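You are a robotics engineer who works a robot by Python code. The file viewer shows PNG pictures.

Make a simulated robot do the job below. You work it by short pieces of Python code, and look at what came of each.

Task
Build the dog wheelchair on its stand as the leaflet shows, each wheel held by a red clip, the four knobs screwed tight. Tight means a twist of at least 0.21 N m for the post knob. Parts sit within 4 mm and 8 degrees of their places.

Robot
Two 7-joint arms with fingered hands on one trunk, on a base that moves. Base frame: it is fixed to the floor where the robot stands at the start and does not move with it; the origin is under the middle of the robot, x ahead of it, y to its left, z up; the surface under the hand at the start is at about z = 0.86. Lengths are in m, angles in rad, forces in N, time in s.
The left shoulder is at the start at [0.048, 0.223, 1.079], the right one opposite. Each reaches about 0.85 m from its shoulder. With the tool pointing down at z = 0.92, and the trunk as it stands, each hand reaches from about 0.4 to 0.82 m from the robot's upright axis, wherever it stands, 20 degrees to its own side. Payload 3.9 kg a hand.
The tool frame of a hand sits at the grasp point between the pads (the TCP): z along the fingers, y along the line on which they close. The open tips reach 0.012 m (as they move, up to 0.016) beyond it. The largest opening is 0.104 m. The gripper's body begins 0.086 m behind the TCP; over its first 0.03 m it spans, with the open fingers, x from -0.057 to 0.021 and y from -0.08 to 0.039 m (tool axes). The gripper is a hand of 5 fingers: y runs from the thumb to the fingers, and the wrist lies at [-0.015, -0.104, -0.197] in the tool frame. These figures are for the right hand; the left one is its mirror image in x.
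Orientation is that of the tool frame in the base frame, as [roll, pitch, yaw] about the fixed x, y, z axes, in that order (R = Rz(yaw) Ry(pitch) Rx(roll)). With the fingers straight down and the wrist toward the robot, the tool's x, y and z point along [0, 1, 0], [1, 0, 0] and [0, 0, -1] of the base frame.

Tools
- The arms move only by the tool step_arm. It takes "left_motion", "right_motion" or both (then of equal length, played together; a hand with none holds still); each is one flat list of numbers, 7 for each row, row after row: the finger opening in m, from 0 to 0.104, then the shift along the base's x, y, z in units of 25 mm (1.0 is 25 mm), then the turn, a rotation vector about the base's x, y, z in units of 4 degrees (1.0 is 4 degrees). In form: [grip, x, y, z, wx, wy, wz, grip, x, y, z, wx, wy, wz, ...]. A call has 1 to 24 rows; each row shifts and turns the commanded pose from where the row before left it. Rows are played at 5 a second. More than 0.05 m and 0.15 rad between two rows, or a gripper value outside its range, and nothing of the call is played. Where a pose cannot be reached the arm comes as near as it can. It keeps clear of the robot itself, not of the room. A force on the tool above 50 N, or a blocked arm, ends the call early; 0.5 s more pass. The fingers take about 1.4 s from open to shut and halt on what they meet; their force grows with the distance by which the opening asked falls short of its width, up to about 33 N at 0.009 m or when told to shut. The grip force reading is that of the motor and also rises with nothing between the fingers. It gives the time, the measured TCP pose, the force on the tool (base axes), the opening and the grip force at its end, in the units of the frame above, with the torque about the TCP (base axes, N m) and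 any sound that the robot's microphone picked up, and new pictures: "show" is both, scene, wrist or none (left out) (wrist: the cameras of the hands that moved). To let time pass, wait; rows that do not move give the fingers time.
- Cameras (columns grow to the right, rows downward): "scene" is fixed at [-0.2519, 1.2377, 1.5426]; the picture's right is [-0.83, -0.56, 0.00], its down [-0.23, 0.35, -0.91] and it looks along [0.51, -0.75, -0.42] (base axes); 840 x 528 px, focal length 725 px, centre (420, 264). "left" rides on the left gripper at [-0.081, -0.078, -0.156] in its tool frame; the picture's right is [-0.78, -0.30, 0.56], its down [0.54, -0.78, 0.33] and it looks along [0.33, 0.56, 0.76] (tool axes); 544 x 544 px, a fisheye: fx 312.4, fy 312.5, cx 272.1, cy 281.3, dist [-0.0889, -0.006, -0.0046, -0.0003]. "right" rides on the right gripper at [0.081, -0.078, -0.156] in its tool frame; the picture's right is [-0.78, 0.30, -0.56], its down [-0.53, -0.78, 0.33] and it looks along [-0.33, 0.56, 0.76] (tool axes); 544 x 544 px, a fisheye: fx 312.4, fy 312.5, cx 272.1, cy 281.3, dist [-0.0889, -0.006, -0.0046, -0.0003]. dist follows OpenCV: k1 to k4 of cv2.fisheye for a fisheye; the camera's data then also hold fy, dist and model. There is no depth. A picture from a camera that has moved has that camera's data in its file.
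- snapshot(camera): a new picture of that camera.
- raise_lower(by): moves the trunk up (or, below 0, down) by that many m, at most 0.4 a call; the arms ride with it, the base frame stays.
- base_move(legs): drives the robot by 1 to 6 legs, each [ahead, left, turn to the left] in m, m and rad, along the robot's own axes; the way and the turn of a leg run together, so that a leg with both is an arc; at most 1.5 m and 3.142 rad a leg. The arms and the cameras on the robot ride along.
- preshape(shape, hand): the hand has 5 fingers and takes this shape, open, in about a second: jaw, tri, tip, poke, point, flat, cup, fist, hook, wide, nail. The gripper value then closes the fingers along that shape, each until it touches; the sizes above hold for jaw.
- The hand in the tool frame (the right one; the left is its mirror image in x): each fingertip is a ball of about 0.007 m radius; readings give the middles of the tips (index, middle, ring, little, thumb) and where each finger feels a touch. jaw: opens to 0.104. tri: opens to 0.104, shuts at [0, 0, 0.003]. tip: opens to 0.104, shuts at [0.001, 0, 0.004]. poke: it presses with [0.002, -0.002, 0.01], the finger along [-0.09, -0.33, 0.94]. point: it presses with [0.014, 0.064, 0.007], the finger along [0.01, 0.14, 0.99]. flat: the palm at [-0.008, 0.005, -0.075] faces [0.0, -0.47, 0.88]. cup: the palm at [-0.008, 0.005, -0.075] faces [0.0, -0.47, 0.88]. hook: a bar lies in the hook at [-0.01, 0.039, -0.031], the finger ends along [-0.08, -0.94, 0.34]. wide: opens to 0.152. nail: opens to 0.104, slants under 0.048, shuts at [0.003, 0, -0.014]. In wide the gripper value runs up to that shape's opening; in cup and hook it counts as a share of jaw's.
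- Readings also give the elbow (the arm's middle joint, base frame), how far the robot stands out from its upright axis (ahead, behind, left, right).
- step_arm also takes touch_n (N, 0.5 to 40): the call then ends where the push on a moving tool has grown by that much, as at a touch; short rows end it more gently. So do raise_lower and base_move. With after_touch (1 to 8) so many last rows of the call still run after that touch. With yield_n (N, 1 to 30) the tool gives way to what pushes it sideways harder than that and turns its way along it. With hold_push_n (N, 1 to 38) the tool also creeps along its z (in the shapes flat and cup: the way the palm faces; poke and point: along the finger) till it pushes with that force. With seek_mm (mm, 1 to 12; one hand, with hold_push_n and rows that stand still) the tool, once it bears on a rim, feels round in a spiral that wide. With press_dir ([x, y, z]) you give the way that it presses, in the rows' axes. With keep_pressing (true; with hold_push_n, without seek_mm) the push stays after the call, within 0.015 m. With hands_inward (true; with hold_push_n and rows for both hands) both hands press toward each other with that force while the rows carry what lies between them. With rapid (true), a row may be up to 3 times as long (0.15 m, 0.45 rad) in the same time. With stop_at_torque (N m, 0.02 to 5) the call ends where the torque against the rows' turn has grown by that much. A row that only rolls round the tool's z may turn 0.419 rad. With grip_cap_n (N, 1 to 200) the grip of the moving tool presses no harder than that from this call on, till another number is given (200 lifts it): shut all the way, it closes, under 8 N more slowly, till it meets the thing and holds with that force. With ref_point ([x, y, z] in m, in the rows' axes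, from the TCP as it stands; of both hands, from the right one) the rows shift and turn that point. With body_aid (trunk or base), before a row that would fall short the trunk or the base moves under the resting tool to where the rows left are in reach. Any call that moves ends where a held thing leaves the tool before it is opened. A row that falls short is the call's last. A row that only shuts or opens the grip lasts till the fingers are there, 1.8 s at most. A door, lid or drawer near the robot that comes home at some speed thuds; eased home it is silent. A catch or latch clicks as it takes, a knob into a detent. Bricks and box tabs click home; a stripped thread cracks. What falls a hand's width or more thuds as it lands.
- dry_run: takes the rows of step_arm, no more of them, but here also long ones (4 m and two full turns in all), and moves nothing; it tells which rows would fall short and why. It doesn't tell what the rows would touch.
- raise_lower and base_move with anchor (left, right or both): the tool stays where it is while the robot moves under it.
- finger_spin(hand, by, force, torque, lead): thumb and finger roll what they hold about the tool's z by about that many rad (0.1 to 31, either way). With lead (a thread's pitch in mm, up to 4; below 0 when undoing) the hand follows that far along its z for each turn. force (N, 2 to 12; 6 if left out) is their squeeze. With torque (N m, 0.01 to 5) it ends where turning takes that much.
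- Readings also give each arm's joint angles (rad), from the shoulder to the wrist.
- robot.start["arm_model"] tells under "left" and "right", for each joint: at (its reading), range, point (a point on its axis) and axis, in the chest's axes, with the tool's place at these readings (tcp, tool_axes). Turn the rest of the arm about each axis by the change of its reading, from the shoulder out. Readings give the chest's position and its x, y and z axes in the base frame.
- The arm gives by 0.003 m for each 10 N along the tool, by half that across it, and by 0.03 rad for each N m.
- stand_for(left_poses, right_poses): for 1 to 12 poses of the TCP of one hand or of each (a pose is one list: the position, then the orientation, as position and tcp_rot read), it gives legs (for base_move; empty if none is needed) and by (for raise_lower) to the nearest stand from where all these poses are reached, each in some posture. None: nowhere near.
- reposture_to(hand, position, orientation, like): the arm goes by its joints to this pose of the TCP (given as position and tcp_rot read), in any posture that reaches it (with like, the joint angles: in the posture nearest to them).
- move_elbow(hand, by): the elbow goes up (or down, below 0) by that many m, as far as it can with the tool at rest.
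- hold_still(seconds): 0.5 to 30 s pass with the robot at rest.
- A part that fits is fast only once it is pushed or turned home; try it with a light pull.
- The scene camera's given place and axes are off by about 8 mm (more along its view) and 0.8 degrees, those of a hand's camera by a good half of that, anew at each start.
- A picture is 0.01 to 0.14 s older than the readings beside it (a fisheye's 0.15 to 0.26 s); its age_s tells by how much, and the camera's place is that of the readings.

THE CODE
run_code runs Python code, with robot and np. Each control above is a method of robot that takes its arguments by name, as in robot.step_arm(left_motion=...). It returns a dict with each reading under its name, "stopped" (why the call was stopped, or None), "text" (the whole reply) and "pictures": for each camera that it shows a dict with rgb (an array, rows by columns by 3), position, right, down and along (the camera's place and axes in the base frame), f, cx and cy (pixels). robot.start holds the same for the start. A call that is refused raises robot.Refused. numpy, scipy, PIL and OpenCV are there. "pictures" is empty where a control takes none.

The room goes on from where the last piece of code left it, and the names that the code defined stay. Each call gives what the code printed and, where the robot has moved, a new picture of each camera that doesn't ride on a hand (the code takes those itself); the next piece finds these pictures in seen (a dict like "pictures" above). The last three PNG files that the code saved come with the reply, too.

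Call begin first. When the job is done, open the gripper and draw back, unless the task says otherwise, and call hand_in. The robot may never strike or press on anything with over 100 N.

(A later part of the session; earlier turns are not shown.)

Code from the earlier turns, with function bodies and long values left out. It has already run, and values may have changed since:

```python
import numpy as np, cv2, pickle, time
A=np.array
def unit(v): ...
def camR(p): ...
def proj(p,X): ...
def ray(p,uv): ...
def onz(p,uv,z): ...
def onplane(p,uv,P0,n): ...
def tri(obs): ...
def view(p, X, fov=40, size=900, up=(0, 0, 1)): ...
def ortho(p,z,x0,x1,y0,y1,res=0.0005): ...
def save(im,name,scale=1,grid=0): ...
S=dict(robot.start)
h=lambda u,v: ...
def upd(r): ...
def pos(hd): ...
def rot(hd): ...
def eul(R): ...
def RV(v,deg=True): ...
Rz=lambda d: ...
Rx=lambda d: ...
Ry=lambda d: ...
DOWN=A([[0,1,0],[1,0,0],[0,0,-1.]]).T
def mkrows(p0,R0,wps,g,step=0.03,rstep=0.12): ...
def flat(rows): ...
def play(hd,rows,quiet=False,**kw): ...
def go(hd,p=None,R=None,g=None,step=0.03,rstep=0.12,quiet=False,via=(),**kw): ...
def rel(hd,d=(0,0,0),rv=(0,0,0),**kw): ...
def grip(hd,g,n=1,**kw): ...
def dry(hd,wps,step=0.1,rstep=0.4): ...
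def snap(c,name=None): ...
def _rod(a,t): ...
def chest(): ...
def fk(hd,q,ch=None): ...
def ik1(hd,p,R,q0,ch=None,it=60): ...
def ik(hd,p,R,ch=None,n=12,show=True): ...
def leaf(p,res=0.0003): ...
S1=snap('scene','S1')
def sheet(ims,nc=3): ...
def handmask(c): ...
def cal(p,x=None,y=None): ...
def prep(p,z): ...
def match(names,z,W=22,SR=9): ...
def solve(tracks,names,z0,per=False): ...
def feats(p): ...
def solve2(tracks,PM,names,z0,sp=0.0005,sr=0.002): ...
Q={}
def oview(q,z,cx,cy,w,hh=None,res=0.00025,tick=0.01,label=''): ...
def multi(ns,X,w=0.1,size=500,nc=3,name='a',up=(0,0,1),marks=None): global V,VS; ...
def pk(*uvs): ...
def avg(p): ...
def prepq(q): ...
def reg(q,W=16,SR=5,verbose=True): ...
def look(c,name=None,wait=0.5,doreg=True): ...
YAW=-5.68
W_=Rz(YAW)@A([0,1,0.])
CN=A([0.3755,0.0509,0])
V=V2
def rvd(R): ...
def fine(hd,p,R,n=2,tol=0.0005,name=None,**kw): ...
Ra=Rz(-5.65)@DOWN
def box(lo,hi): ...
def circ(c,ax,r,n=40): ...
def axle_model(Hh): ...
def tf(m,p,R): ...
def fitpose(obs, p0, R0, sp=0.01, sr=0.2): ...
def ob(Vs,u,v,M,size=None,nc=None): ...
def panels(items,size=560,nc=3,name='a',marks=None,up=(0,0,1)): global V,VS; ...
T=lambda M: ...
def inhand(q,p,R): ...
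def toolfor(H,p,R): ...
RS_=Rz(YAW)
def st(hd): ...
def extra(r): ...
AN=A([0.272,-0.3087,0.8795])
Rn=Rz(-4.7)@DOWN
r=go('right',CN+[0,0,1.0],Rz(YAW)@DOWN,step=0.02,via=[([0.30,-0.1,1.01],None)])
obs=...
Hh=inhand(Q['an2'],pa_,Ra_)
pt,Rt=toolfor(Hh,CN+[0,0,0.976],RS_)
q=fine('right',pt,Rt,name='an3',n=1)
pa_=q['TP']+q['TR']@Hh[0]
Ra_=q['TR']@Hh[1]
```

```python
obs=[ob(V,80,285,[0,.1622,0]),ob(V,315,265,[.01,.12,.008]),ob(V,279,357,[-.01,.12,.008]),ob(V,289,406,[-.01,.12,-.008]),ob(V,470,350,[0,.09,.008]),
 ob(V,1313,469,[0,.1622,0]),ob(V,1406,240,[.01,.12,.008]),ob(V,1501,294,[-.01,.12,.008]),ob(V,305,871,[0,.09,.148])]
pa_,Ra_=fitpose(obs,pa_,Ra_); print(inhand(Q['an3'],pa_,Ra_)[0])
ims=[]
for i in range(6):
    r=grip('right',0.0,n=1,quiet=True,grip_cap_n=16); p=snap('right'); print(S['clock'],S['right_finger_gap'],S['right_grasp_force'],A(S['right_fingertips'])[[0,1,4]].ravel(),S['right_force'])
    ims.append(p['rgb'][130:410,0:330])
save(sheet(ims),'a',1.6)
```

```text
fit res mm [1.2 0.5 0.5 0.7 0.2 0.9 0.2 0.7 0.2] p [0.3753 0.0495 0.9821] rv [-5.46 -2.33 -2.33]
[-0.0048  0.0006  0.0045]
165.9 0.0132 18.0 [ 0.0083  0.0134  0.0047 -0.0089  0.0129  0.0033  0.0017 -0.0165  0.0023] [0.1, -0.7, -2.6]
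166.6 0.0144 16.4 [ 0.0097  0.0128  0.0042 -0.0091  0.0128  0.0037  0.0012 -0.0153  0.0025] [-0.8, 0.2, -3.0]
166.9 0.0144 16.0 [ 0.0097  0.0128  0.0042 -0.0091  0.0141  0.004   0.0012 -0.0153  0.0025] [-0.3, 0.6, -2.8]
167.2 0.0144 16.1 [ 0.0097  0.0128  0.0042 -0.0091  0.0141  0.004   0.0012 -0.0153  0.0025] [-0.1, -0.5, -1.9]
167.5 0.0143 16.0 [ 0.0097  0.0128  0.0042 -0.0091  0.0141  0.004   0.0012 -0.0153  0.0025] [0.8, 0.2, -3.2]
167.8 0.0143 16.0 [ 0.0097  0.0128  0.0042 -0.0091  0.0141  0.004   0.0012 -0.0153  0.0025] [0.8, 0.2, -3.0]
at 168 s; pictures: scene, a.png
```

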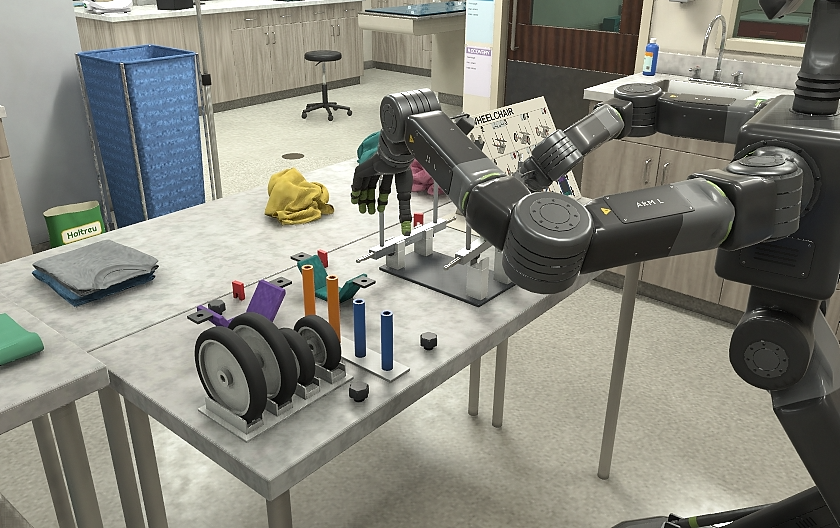

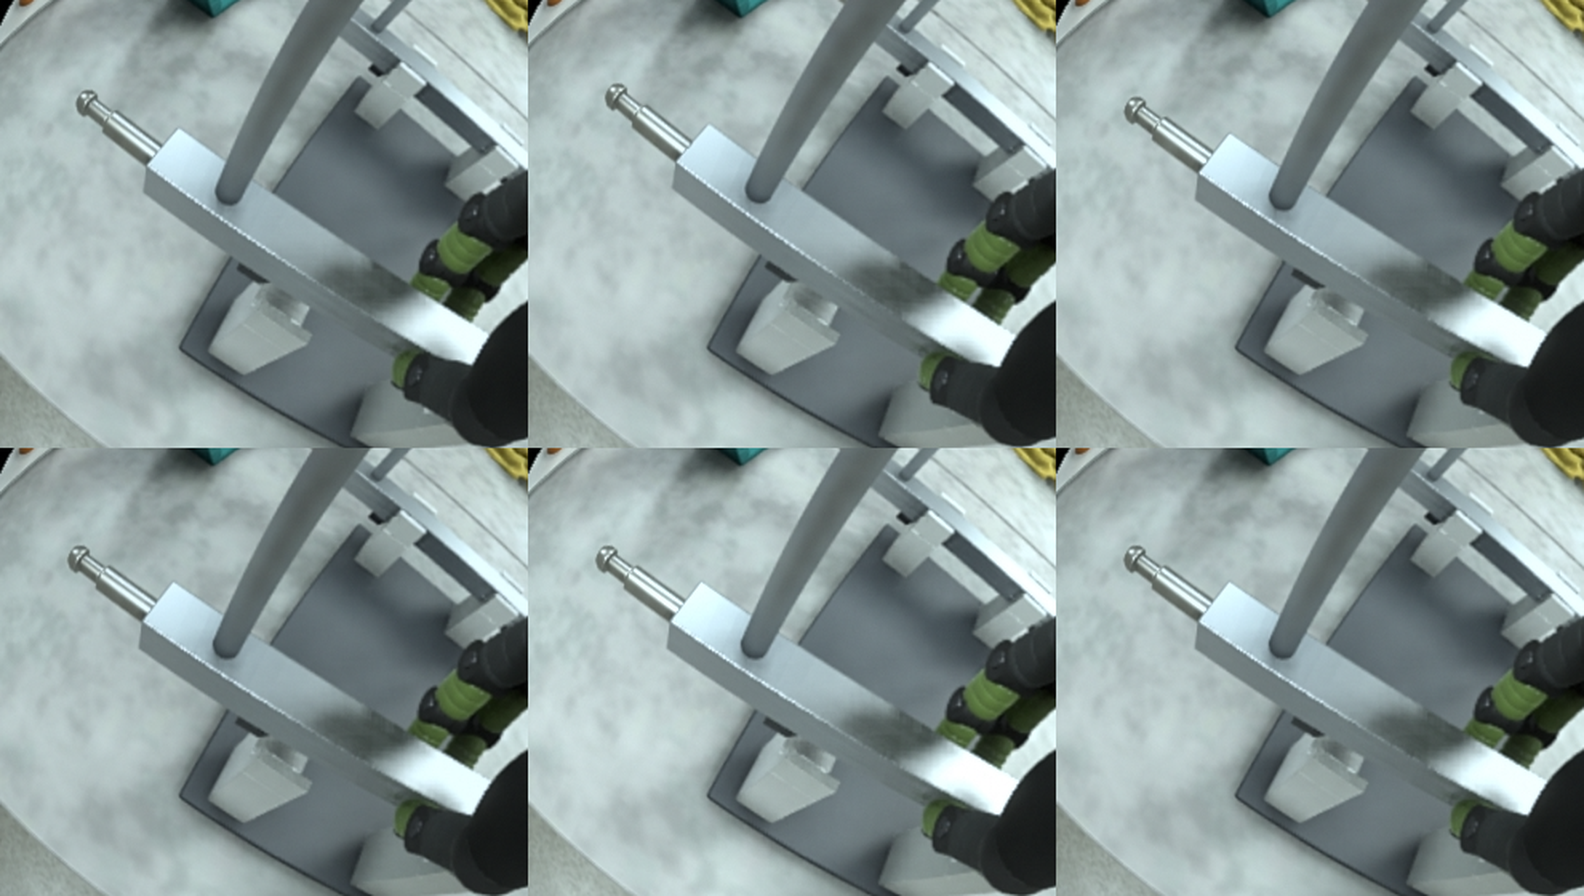

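```python
q=look('right','an4'); ql=look('left','an4l')
pa_=q['TP']+q['TR']@A([-0.002,0,0.004]); Ra_=q['TR']@DOWN.T
panels([('an4',T([0,.125,0]),.1),('an4',T([0,.03,0]),.1),('an4l',T([0,.125,0]),.1),('an4l',T([0,.09,.14]),.1),('an4l',T([0,.05,-.02]),.1),('an4l',T([0,0,0]),.4)])
```

```text
reg 100 [-0.7  0.1 -0.   0.5 -0.1  0. ] res 0.10
  reg 250 [-0.1  0.5  0.5 -1.   1.9  0.9] res 0.10
at 169 s; pictures: scene, a.png
```

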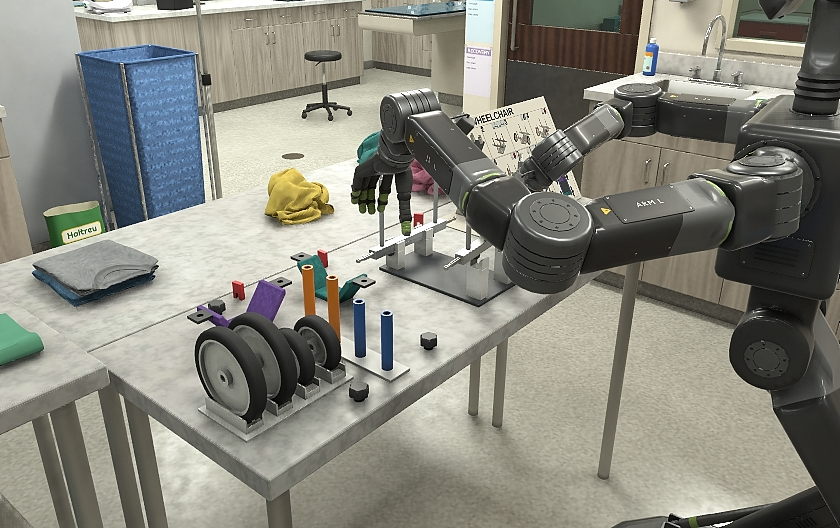

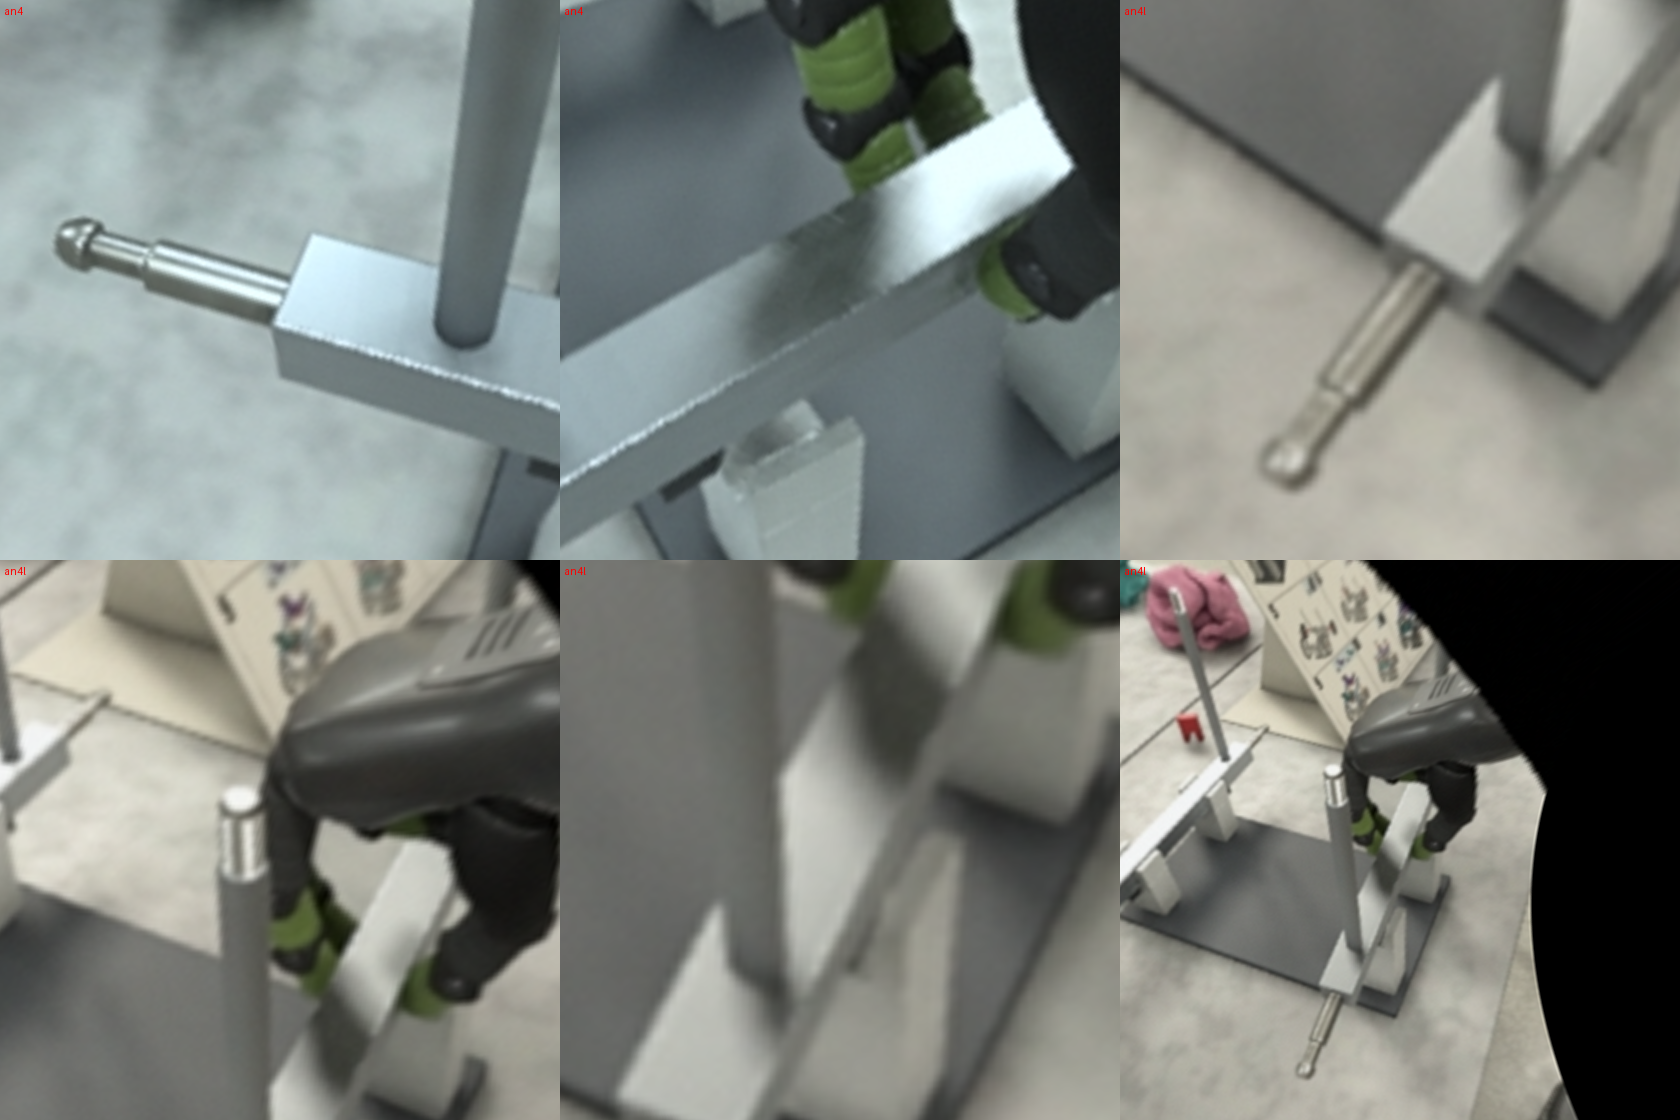

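```python
obs=[ob(V,78,243,[0,.1622,0]),ob(V,311,234,[.01,.12,.008]),ob(V,273,324,[-.01,.12,.008]),ob(V,280,375,[-.01,.12,-.008]),ob(V,464,325,[0,.09,.008]),
 ob(V,1289,461,[0,.1622,0]),ob(V,1384,230,[.01,.12,.008]),ob(V,1476,285,[-.01,.12,.008]),ob(V,241,801,[0,.09,.148])]
pa_,Ra_=fitpose(obs,pa_,Ra_); Hh=inhand(Q['an4'],pa_,Ra_); print(Hh[0])
pt,Rt=toolfor(Hh,CN+[0,0,0.976],RS_); print(pt,rvd(Rt@DOWN.T))
go('right',pt,Rt,step=0.01,touch_n=4)
q=fine('right',pt,Rt,name='an5',n=1); ql=look('left','an5l')
pa_=q['TP']+q['TR']@Hh[0]; Ra_=q['TR']@Hh[1]; print(S['right_fingertips'])
panels([('an5',T([0,.125,0]),.1),('an5',T([0,.05,-.02]),.1),('an5l',T([0,.125,0]),.1),('an5l',T([0,.09,.14]),.1),('an5l',T([0,.05,-.02]),.1),('an5l',T([0,0,0]),.4)],marks=tf(axle_model(.148),pa_,Ra_))
```

```text
fit res mm [0.6 0.2 0.6 0.7 0.2 0.5 0.6 0.1 0.1] p [0.3754 0.0535 0.982 ] rv [-3.42 -1.66 -2.61]
[-0.0009  0.0005  0.0043]
[0.3748 0.0519 0.9803] [-0.1226 -3.8406 -7.5386]
right p [0.3756 0.0514 0.9804] rv [-0.1 -3.8 -7.6] F [0.2, 0.4, -2.4] T [0.01, 0.0, 0.0] gap 0.0143 gf 15.7 stop None
  reg 111 [-0.7 -0.4 -0.5 -1.1  0.9 -0. ] res 0.10
  err mm [-0.1  1.   0.6] deg [ 0.03 -0.16  0.04]
  reg 112 [-0.8  1.1 -0.4 -0.4  1.4  0.9] res 0.11
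  err mm [ 0.4 -0.3  0.6] deg [ 0.02 -0.16 -0.  ]
  reg 253 [-0.1  0.5  0.5 -0.8  1.7  0.9] res 0.10
[[0.0097, 0.0128, 0.0042], [-0.0091, 0.0141, 0.004], [-0.0247, -0.0049, -0.0643], [-0.0367, -0.005, -0.0709], [0.0012, -0.0153, 0.0025]]
at 172 s; pictures: scene, a.png
```

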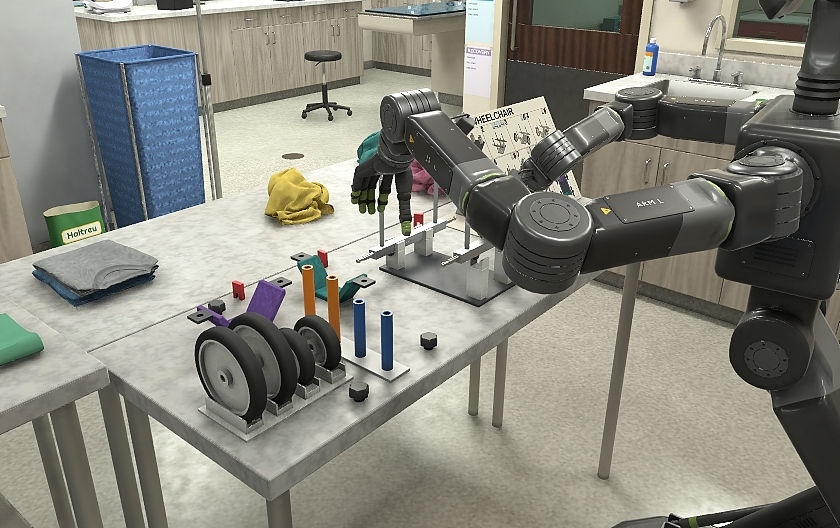

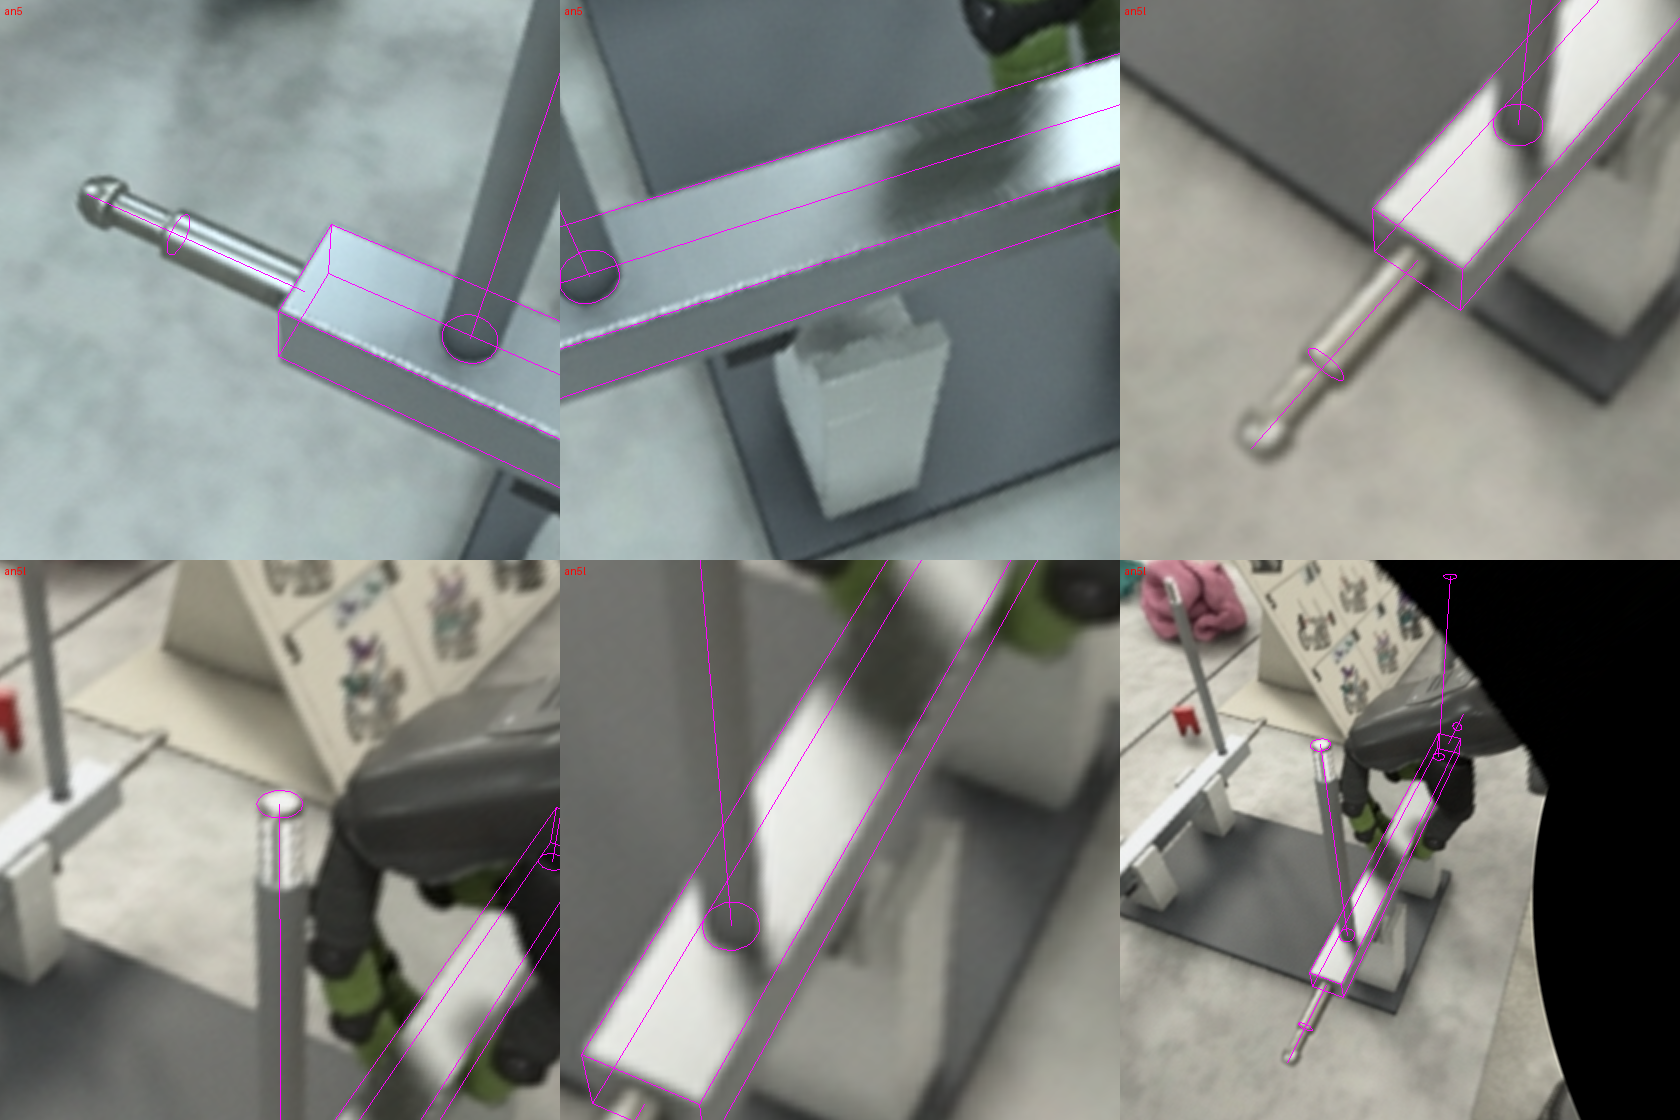

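```python
r=rel('right',[0.0003,0,-0.042],step=0.0025,touch_n=6)
q=look('right','an6'); pa_=q['TP']+q['TR']@Hh[0]; Ra_=q['TR']@Hh[1]; print(pa_,rvd(Ra_),S['right_mean force'])
if abs(pa_[2]-0.9415)<0.002:
    grip('right',0.045); rel('right',[0,0,0.06],step=0.015,touch_n=4); go('right',[0.375,0.05,1.15],Ra)
    go('right',[0.42,-0.12,1.14],Rz(10)@DOWN)
    q=look('right','an7'); ql=look('left','an7l')
    pN=CN+[0,0,0.9415]; pa_,Ra_=pN,RS_
    panels([('an7',T([0,.125,0]),.1),('an7',T([0,.09,.14]),.1),('an7',T([0,-.125,0]),.1),('an7',T([0,-.09,.14]),.1),('an7l',T([0,.125,0]),.1),('an7l',T([0,.09,.14]),.1)],marks=tf(axle_model(.148),pa_,Ra_))
```

```text
> stopped in row 16 (right hand): the force on the tool changed by as much as was asked; the commanded pose now lies on the row's line, as far along as the tool got
right p [0.3756 0.0508 0.9485] rv [-0.1 -3.8 -7.6] F [2.6, 0.2, -0.3] T [0.03, -0.02, -0.02] gap 0.0144 gf 15.9 stop stopped in row 16 (right hand): the force on the tool changed by as much as was asked; the commanded pose now lies on the row's line, as far along as the tool got
  reg 91 [ 0.1  0.3  0.  -1.1  0.  -0.1] res 0.11
[0.376  0.0509 0.9434] [-0.004   0.0599 -5.7738] [2.57, -0.77, -0.03]
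right p [0.3749 0.052  0.9477] rv [-0.2 -3.8 -7.6] F [0.9, 1.0, 0.9] T [0.04, 0.01, 0.01] gap 0.0444 gf 0.0 stop None
right p [0.3721 0.0529 1.0077] rv [-0.2 -3.8 -7.6] F [-0.5, -0.2, 0.1] T [-0.02, 0.01, -0.01] gap 0.0444 gf 0.1 stop None
right p [0.3731 0.0487 1.1535] rv [ 0.3 -0.1 -5.5] F [-0.1, 0.6, -0.6] T [-0.01, -0.01, 0.0] gap 0.0444 gf 0.1 stop None
right p [ 0.4228 -0.1186  1.1398] rv [ 0.1 -0.   9.8] F [0.4, -0.4, -0.5] T [-0.01, -0.01, -0.01] gap 0.0444 gf 0.1 stop None
  reg 275 [-0.8 -0.1 -0.4 -1.1  0.  -0. ] res 0.09
  reg 264 [-0.2  0.4  0.5 -0.5  1.6  1.1] res 0.10
at 185 s; pictures: scene, a.png
```

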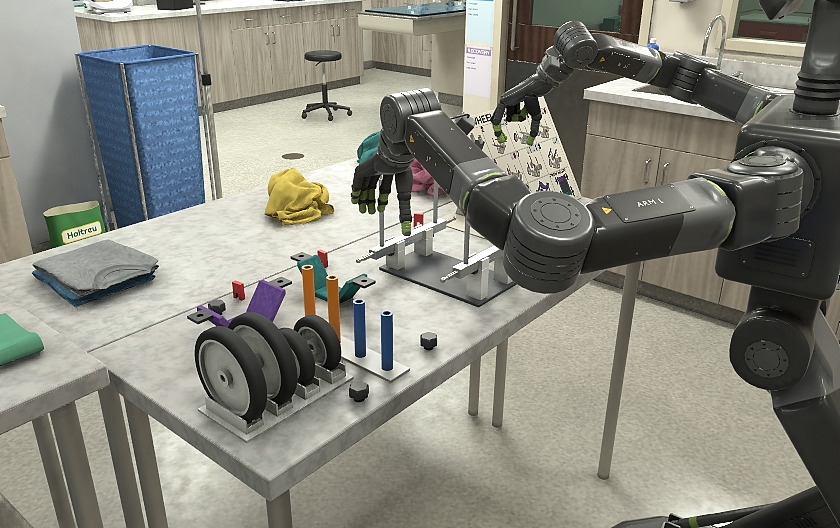

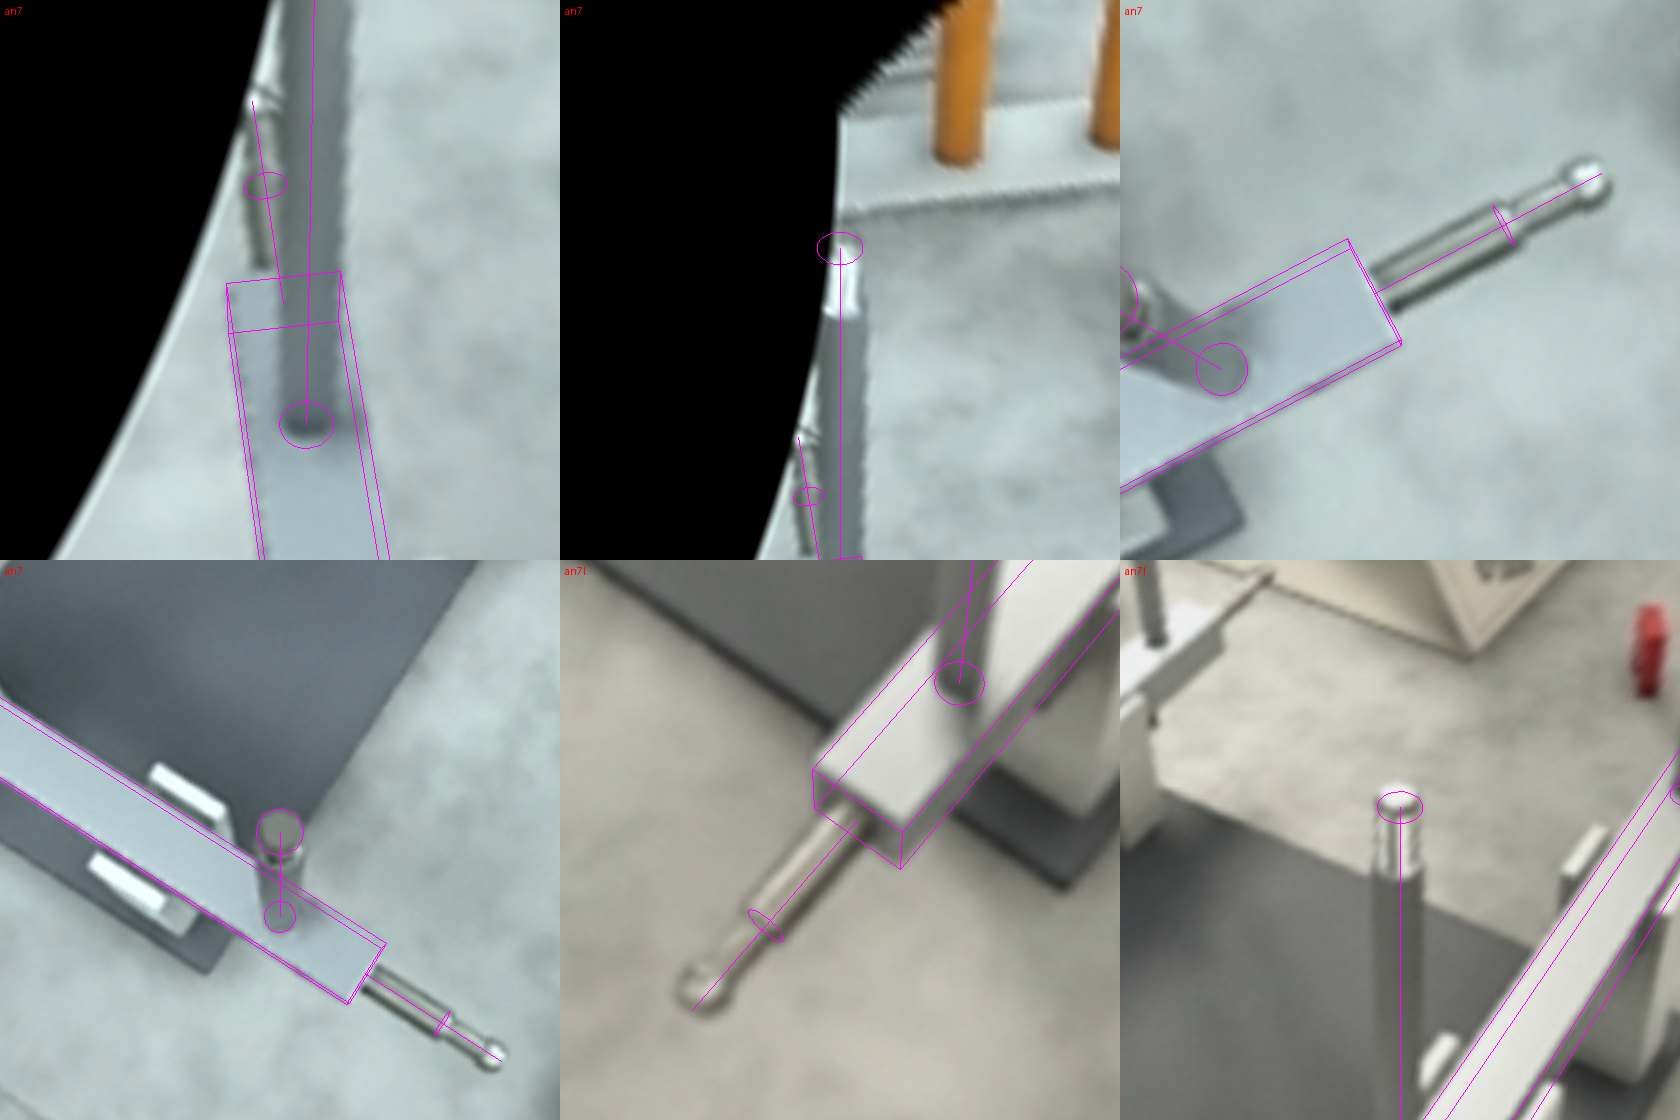

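```python
vs=[([0.46,0.50,1.09],Rz(-5)@DOWN),([0.47,0.62,1.09],Rz(-5)@DOWN),([0.47,0.68,1.09],Rz(-5)@DOWN),([0.40,0.66,1.09],Rz(-50)@DOWN)]
r=dry('left',vs)
if 'every row' in r['text']:
  for i,(p_,R_) in enumerate(vs):
    go('left',p_,R_); look('left','W%d'%i)
  multi(['W0','W1','W2','W3','LS7','LS6'],[0.47,0.56,0.93],w=0.27,size=560,up=(1,0,0))
```

```text
7 rows: left hand would fall short: row 4, 5, 6, 7 (row 4: joint 4 at its end (1 is at the shoulder); short by 0.018 m and 0.0 rad; no clear posture reaches the last pose from here; it does with the base 0.141 m ahead and 0.141 to the left; with body_aid the robot looks for a place from which the rows are in reach)
left fingertips at the last pose, as now bent (base frame): [[0.432, 0.612, 1.086], [0.446, 0.622, 1.085], [0.46, 0.633, 1.089], [0.469, 0.644, 1.108], [0.362, 0.706, 1.087]]
at 185 s; pictures: scene
```

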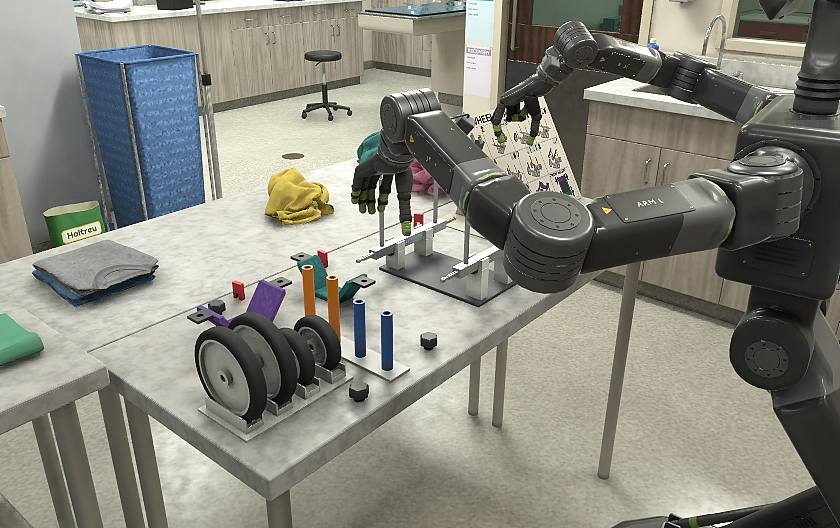

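```python
multi(['LS4','LS5','LS6','LS7','LS8','LS0'],[0.47,0.56,0.92],w=0.25,size=560,up=(1,0,0))
save(S1['rgb'][290:450,180:420].copy(),'b',6)
```

```text
at 185 s; pictures: a.png, b.png
```

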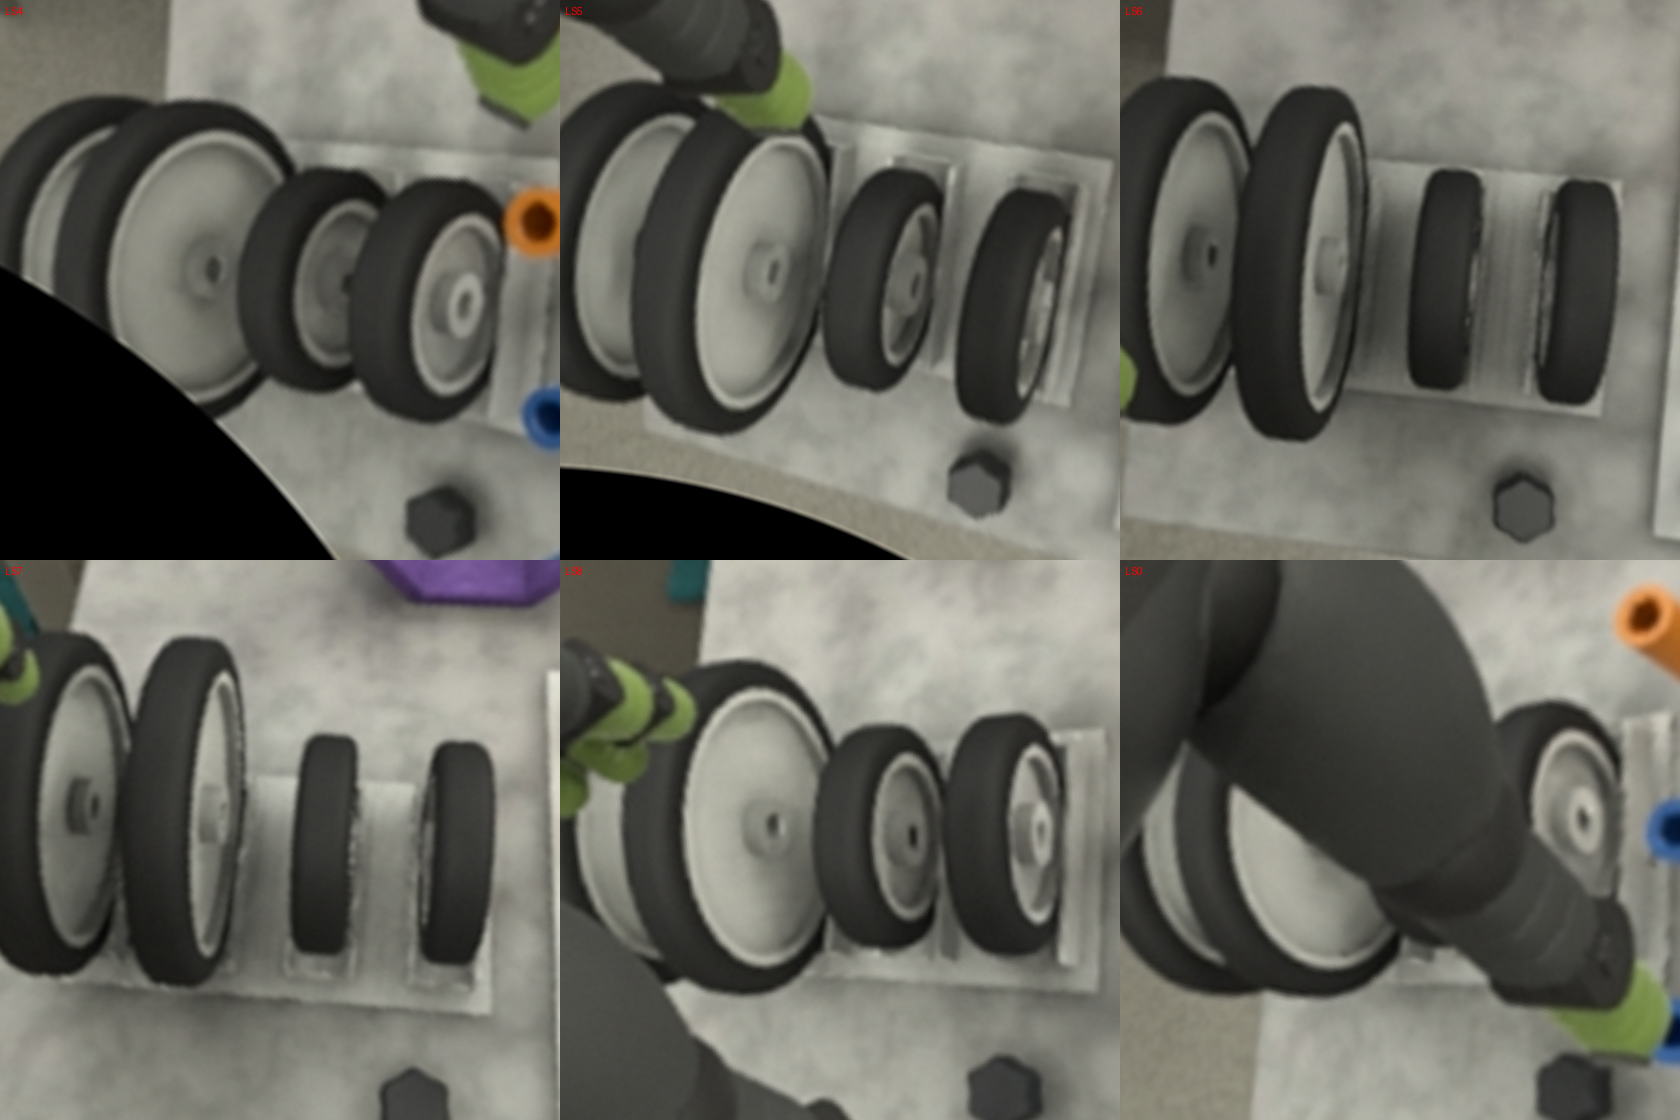

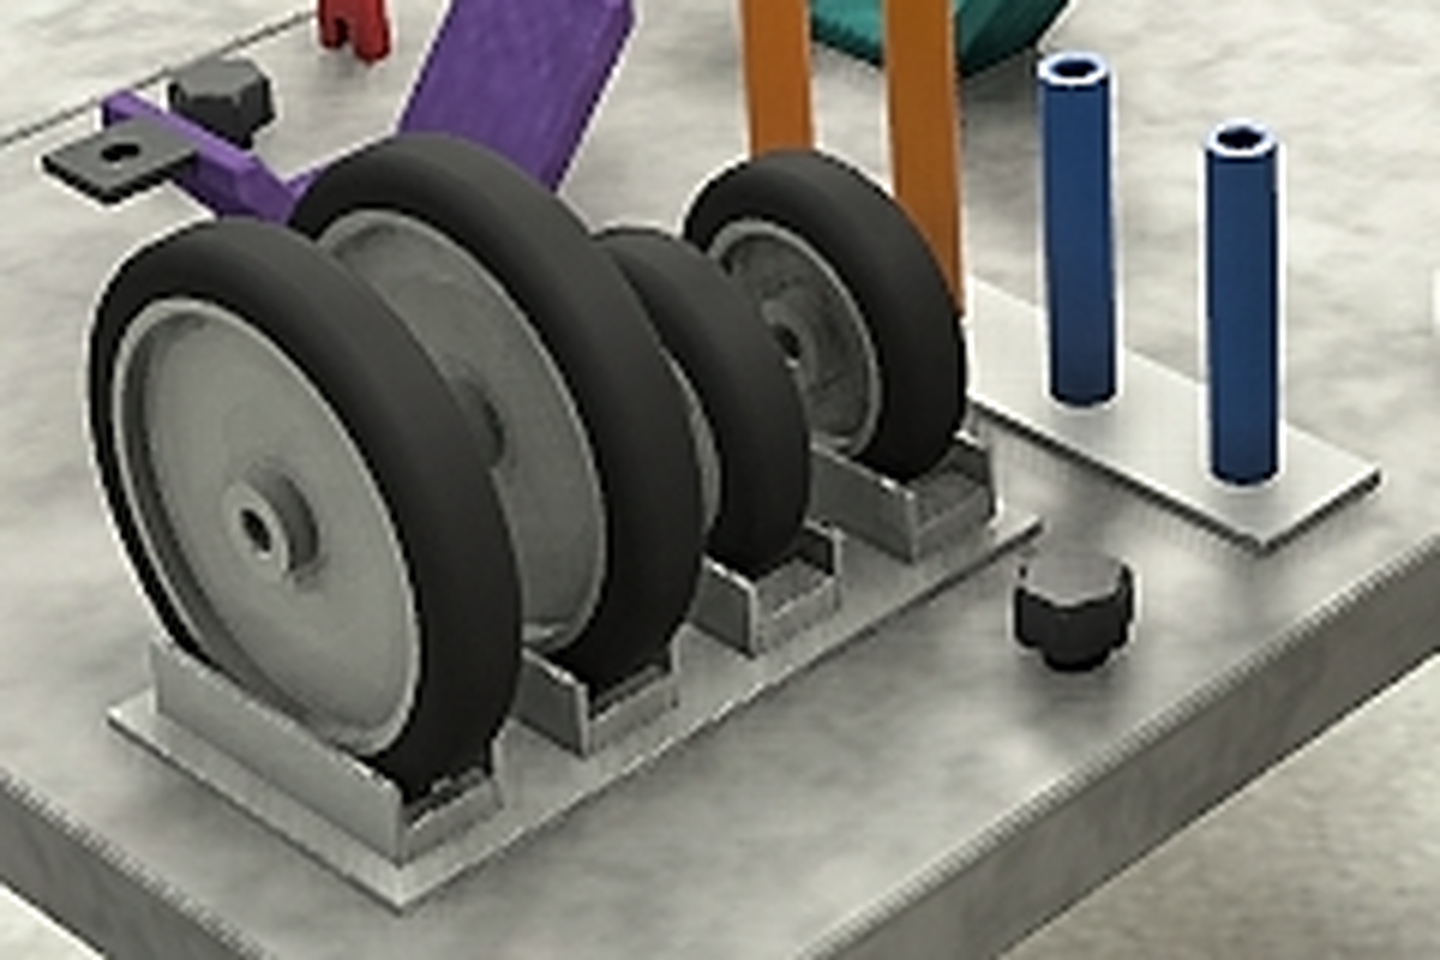

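```python
w1=pk((1211,255),(95,805)); w2=pk((212,268),(773,269),(1340,261),(223,812),(775,824)); w3=pk((347,285),(914,286),(912,835)); w4=pk((465,302),(1047,303),(1040,831),(1583,819))
print(np.degrees(np.arctan2(*(w1-w4)[:2])))
def wheel_model(Rw,hw=0.012,hh=0.013):
    m=[circ([0,0,0],[0,1,0],Rw,72)]
    for s in(-1,1): m+=[circ([0,s*hw,0],[0,1,0],Rw-0.015,72),circ([0,s*hh,0],[0,1,0],.011),circ([0,s*hh,0],[0,1,0],.005)]
    return m
mk=[]
for w,Rw in((w1,.075),(w2,.075),(w3,.05),(w4,.05)): mk+=tf(wheel_model(Rw),w+0.013*W_,RS_)
multi(['LS5','LS6','LS7','LS8'],[0.47,0.57,0.92],w=0.25,size=800,nc=2,up=(1,0,0),marks=mk)
multi(['LS0','LS5','LS7','LS8','RS1','LS4'],[0.47,0.41,0.97],w=0.27,size=560,up=(1,0,0),name='b')
```

```text
[0.4804 0.6399 0.9397] [0.7, 0.7]
[0.4764 0.5837 0.9381] [2.8, 1.1, 2.8, 1.2, 1.6]
[0.4693 0.527  0.9147] [0.8, 0.4, 0.5]
[0.4654 0.4715 0.91  ] [2.5, 5.2, 0.8, 2.9]
5.09122888293122
at 185 s; pictures: a.png, b.png
```

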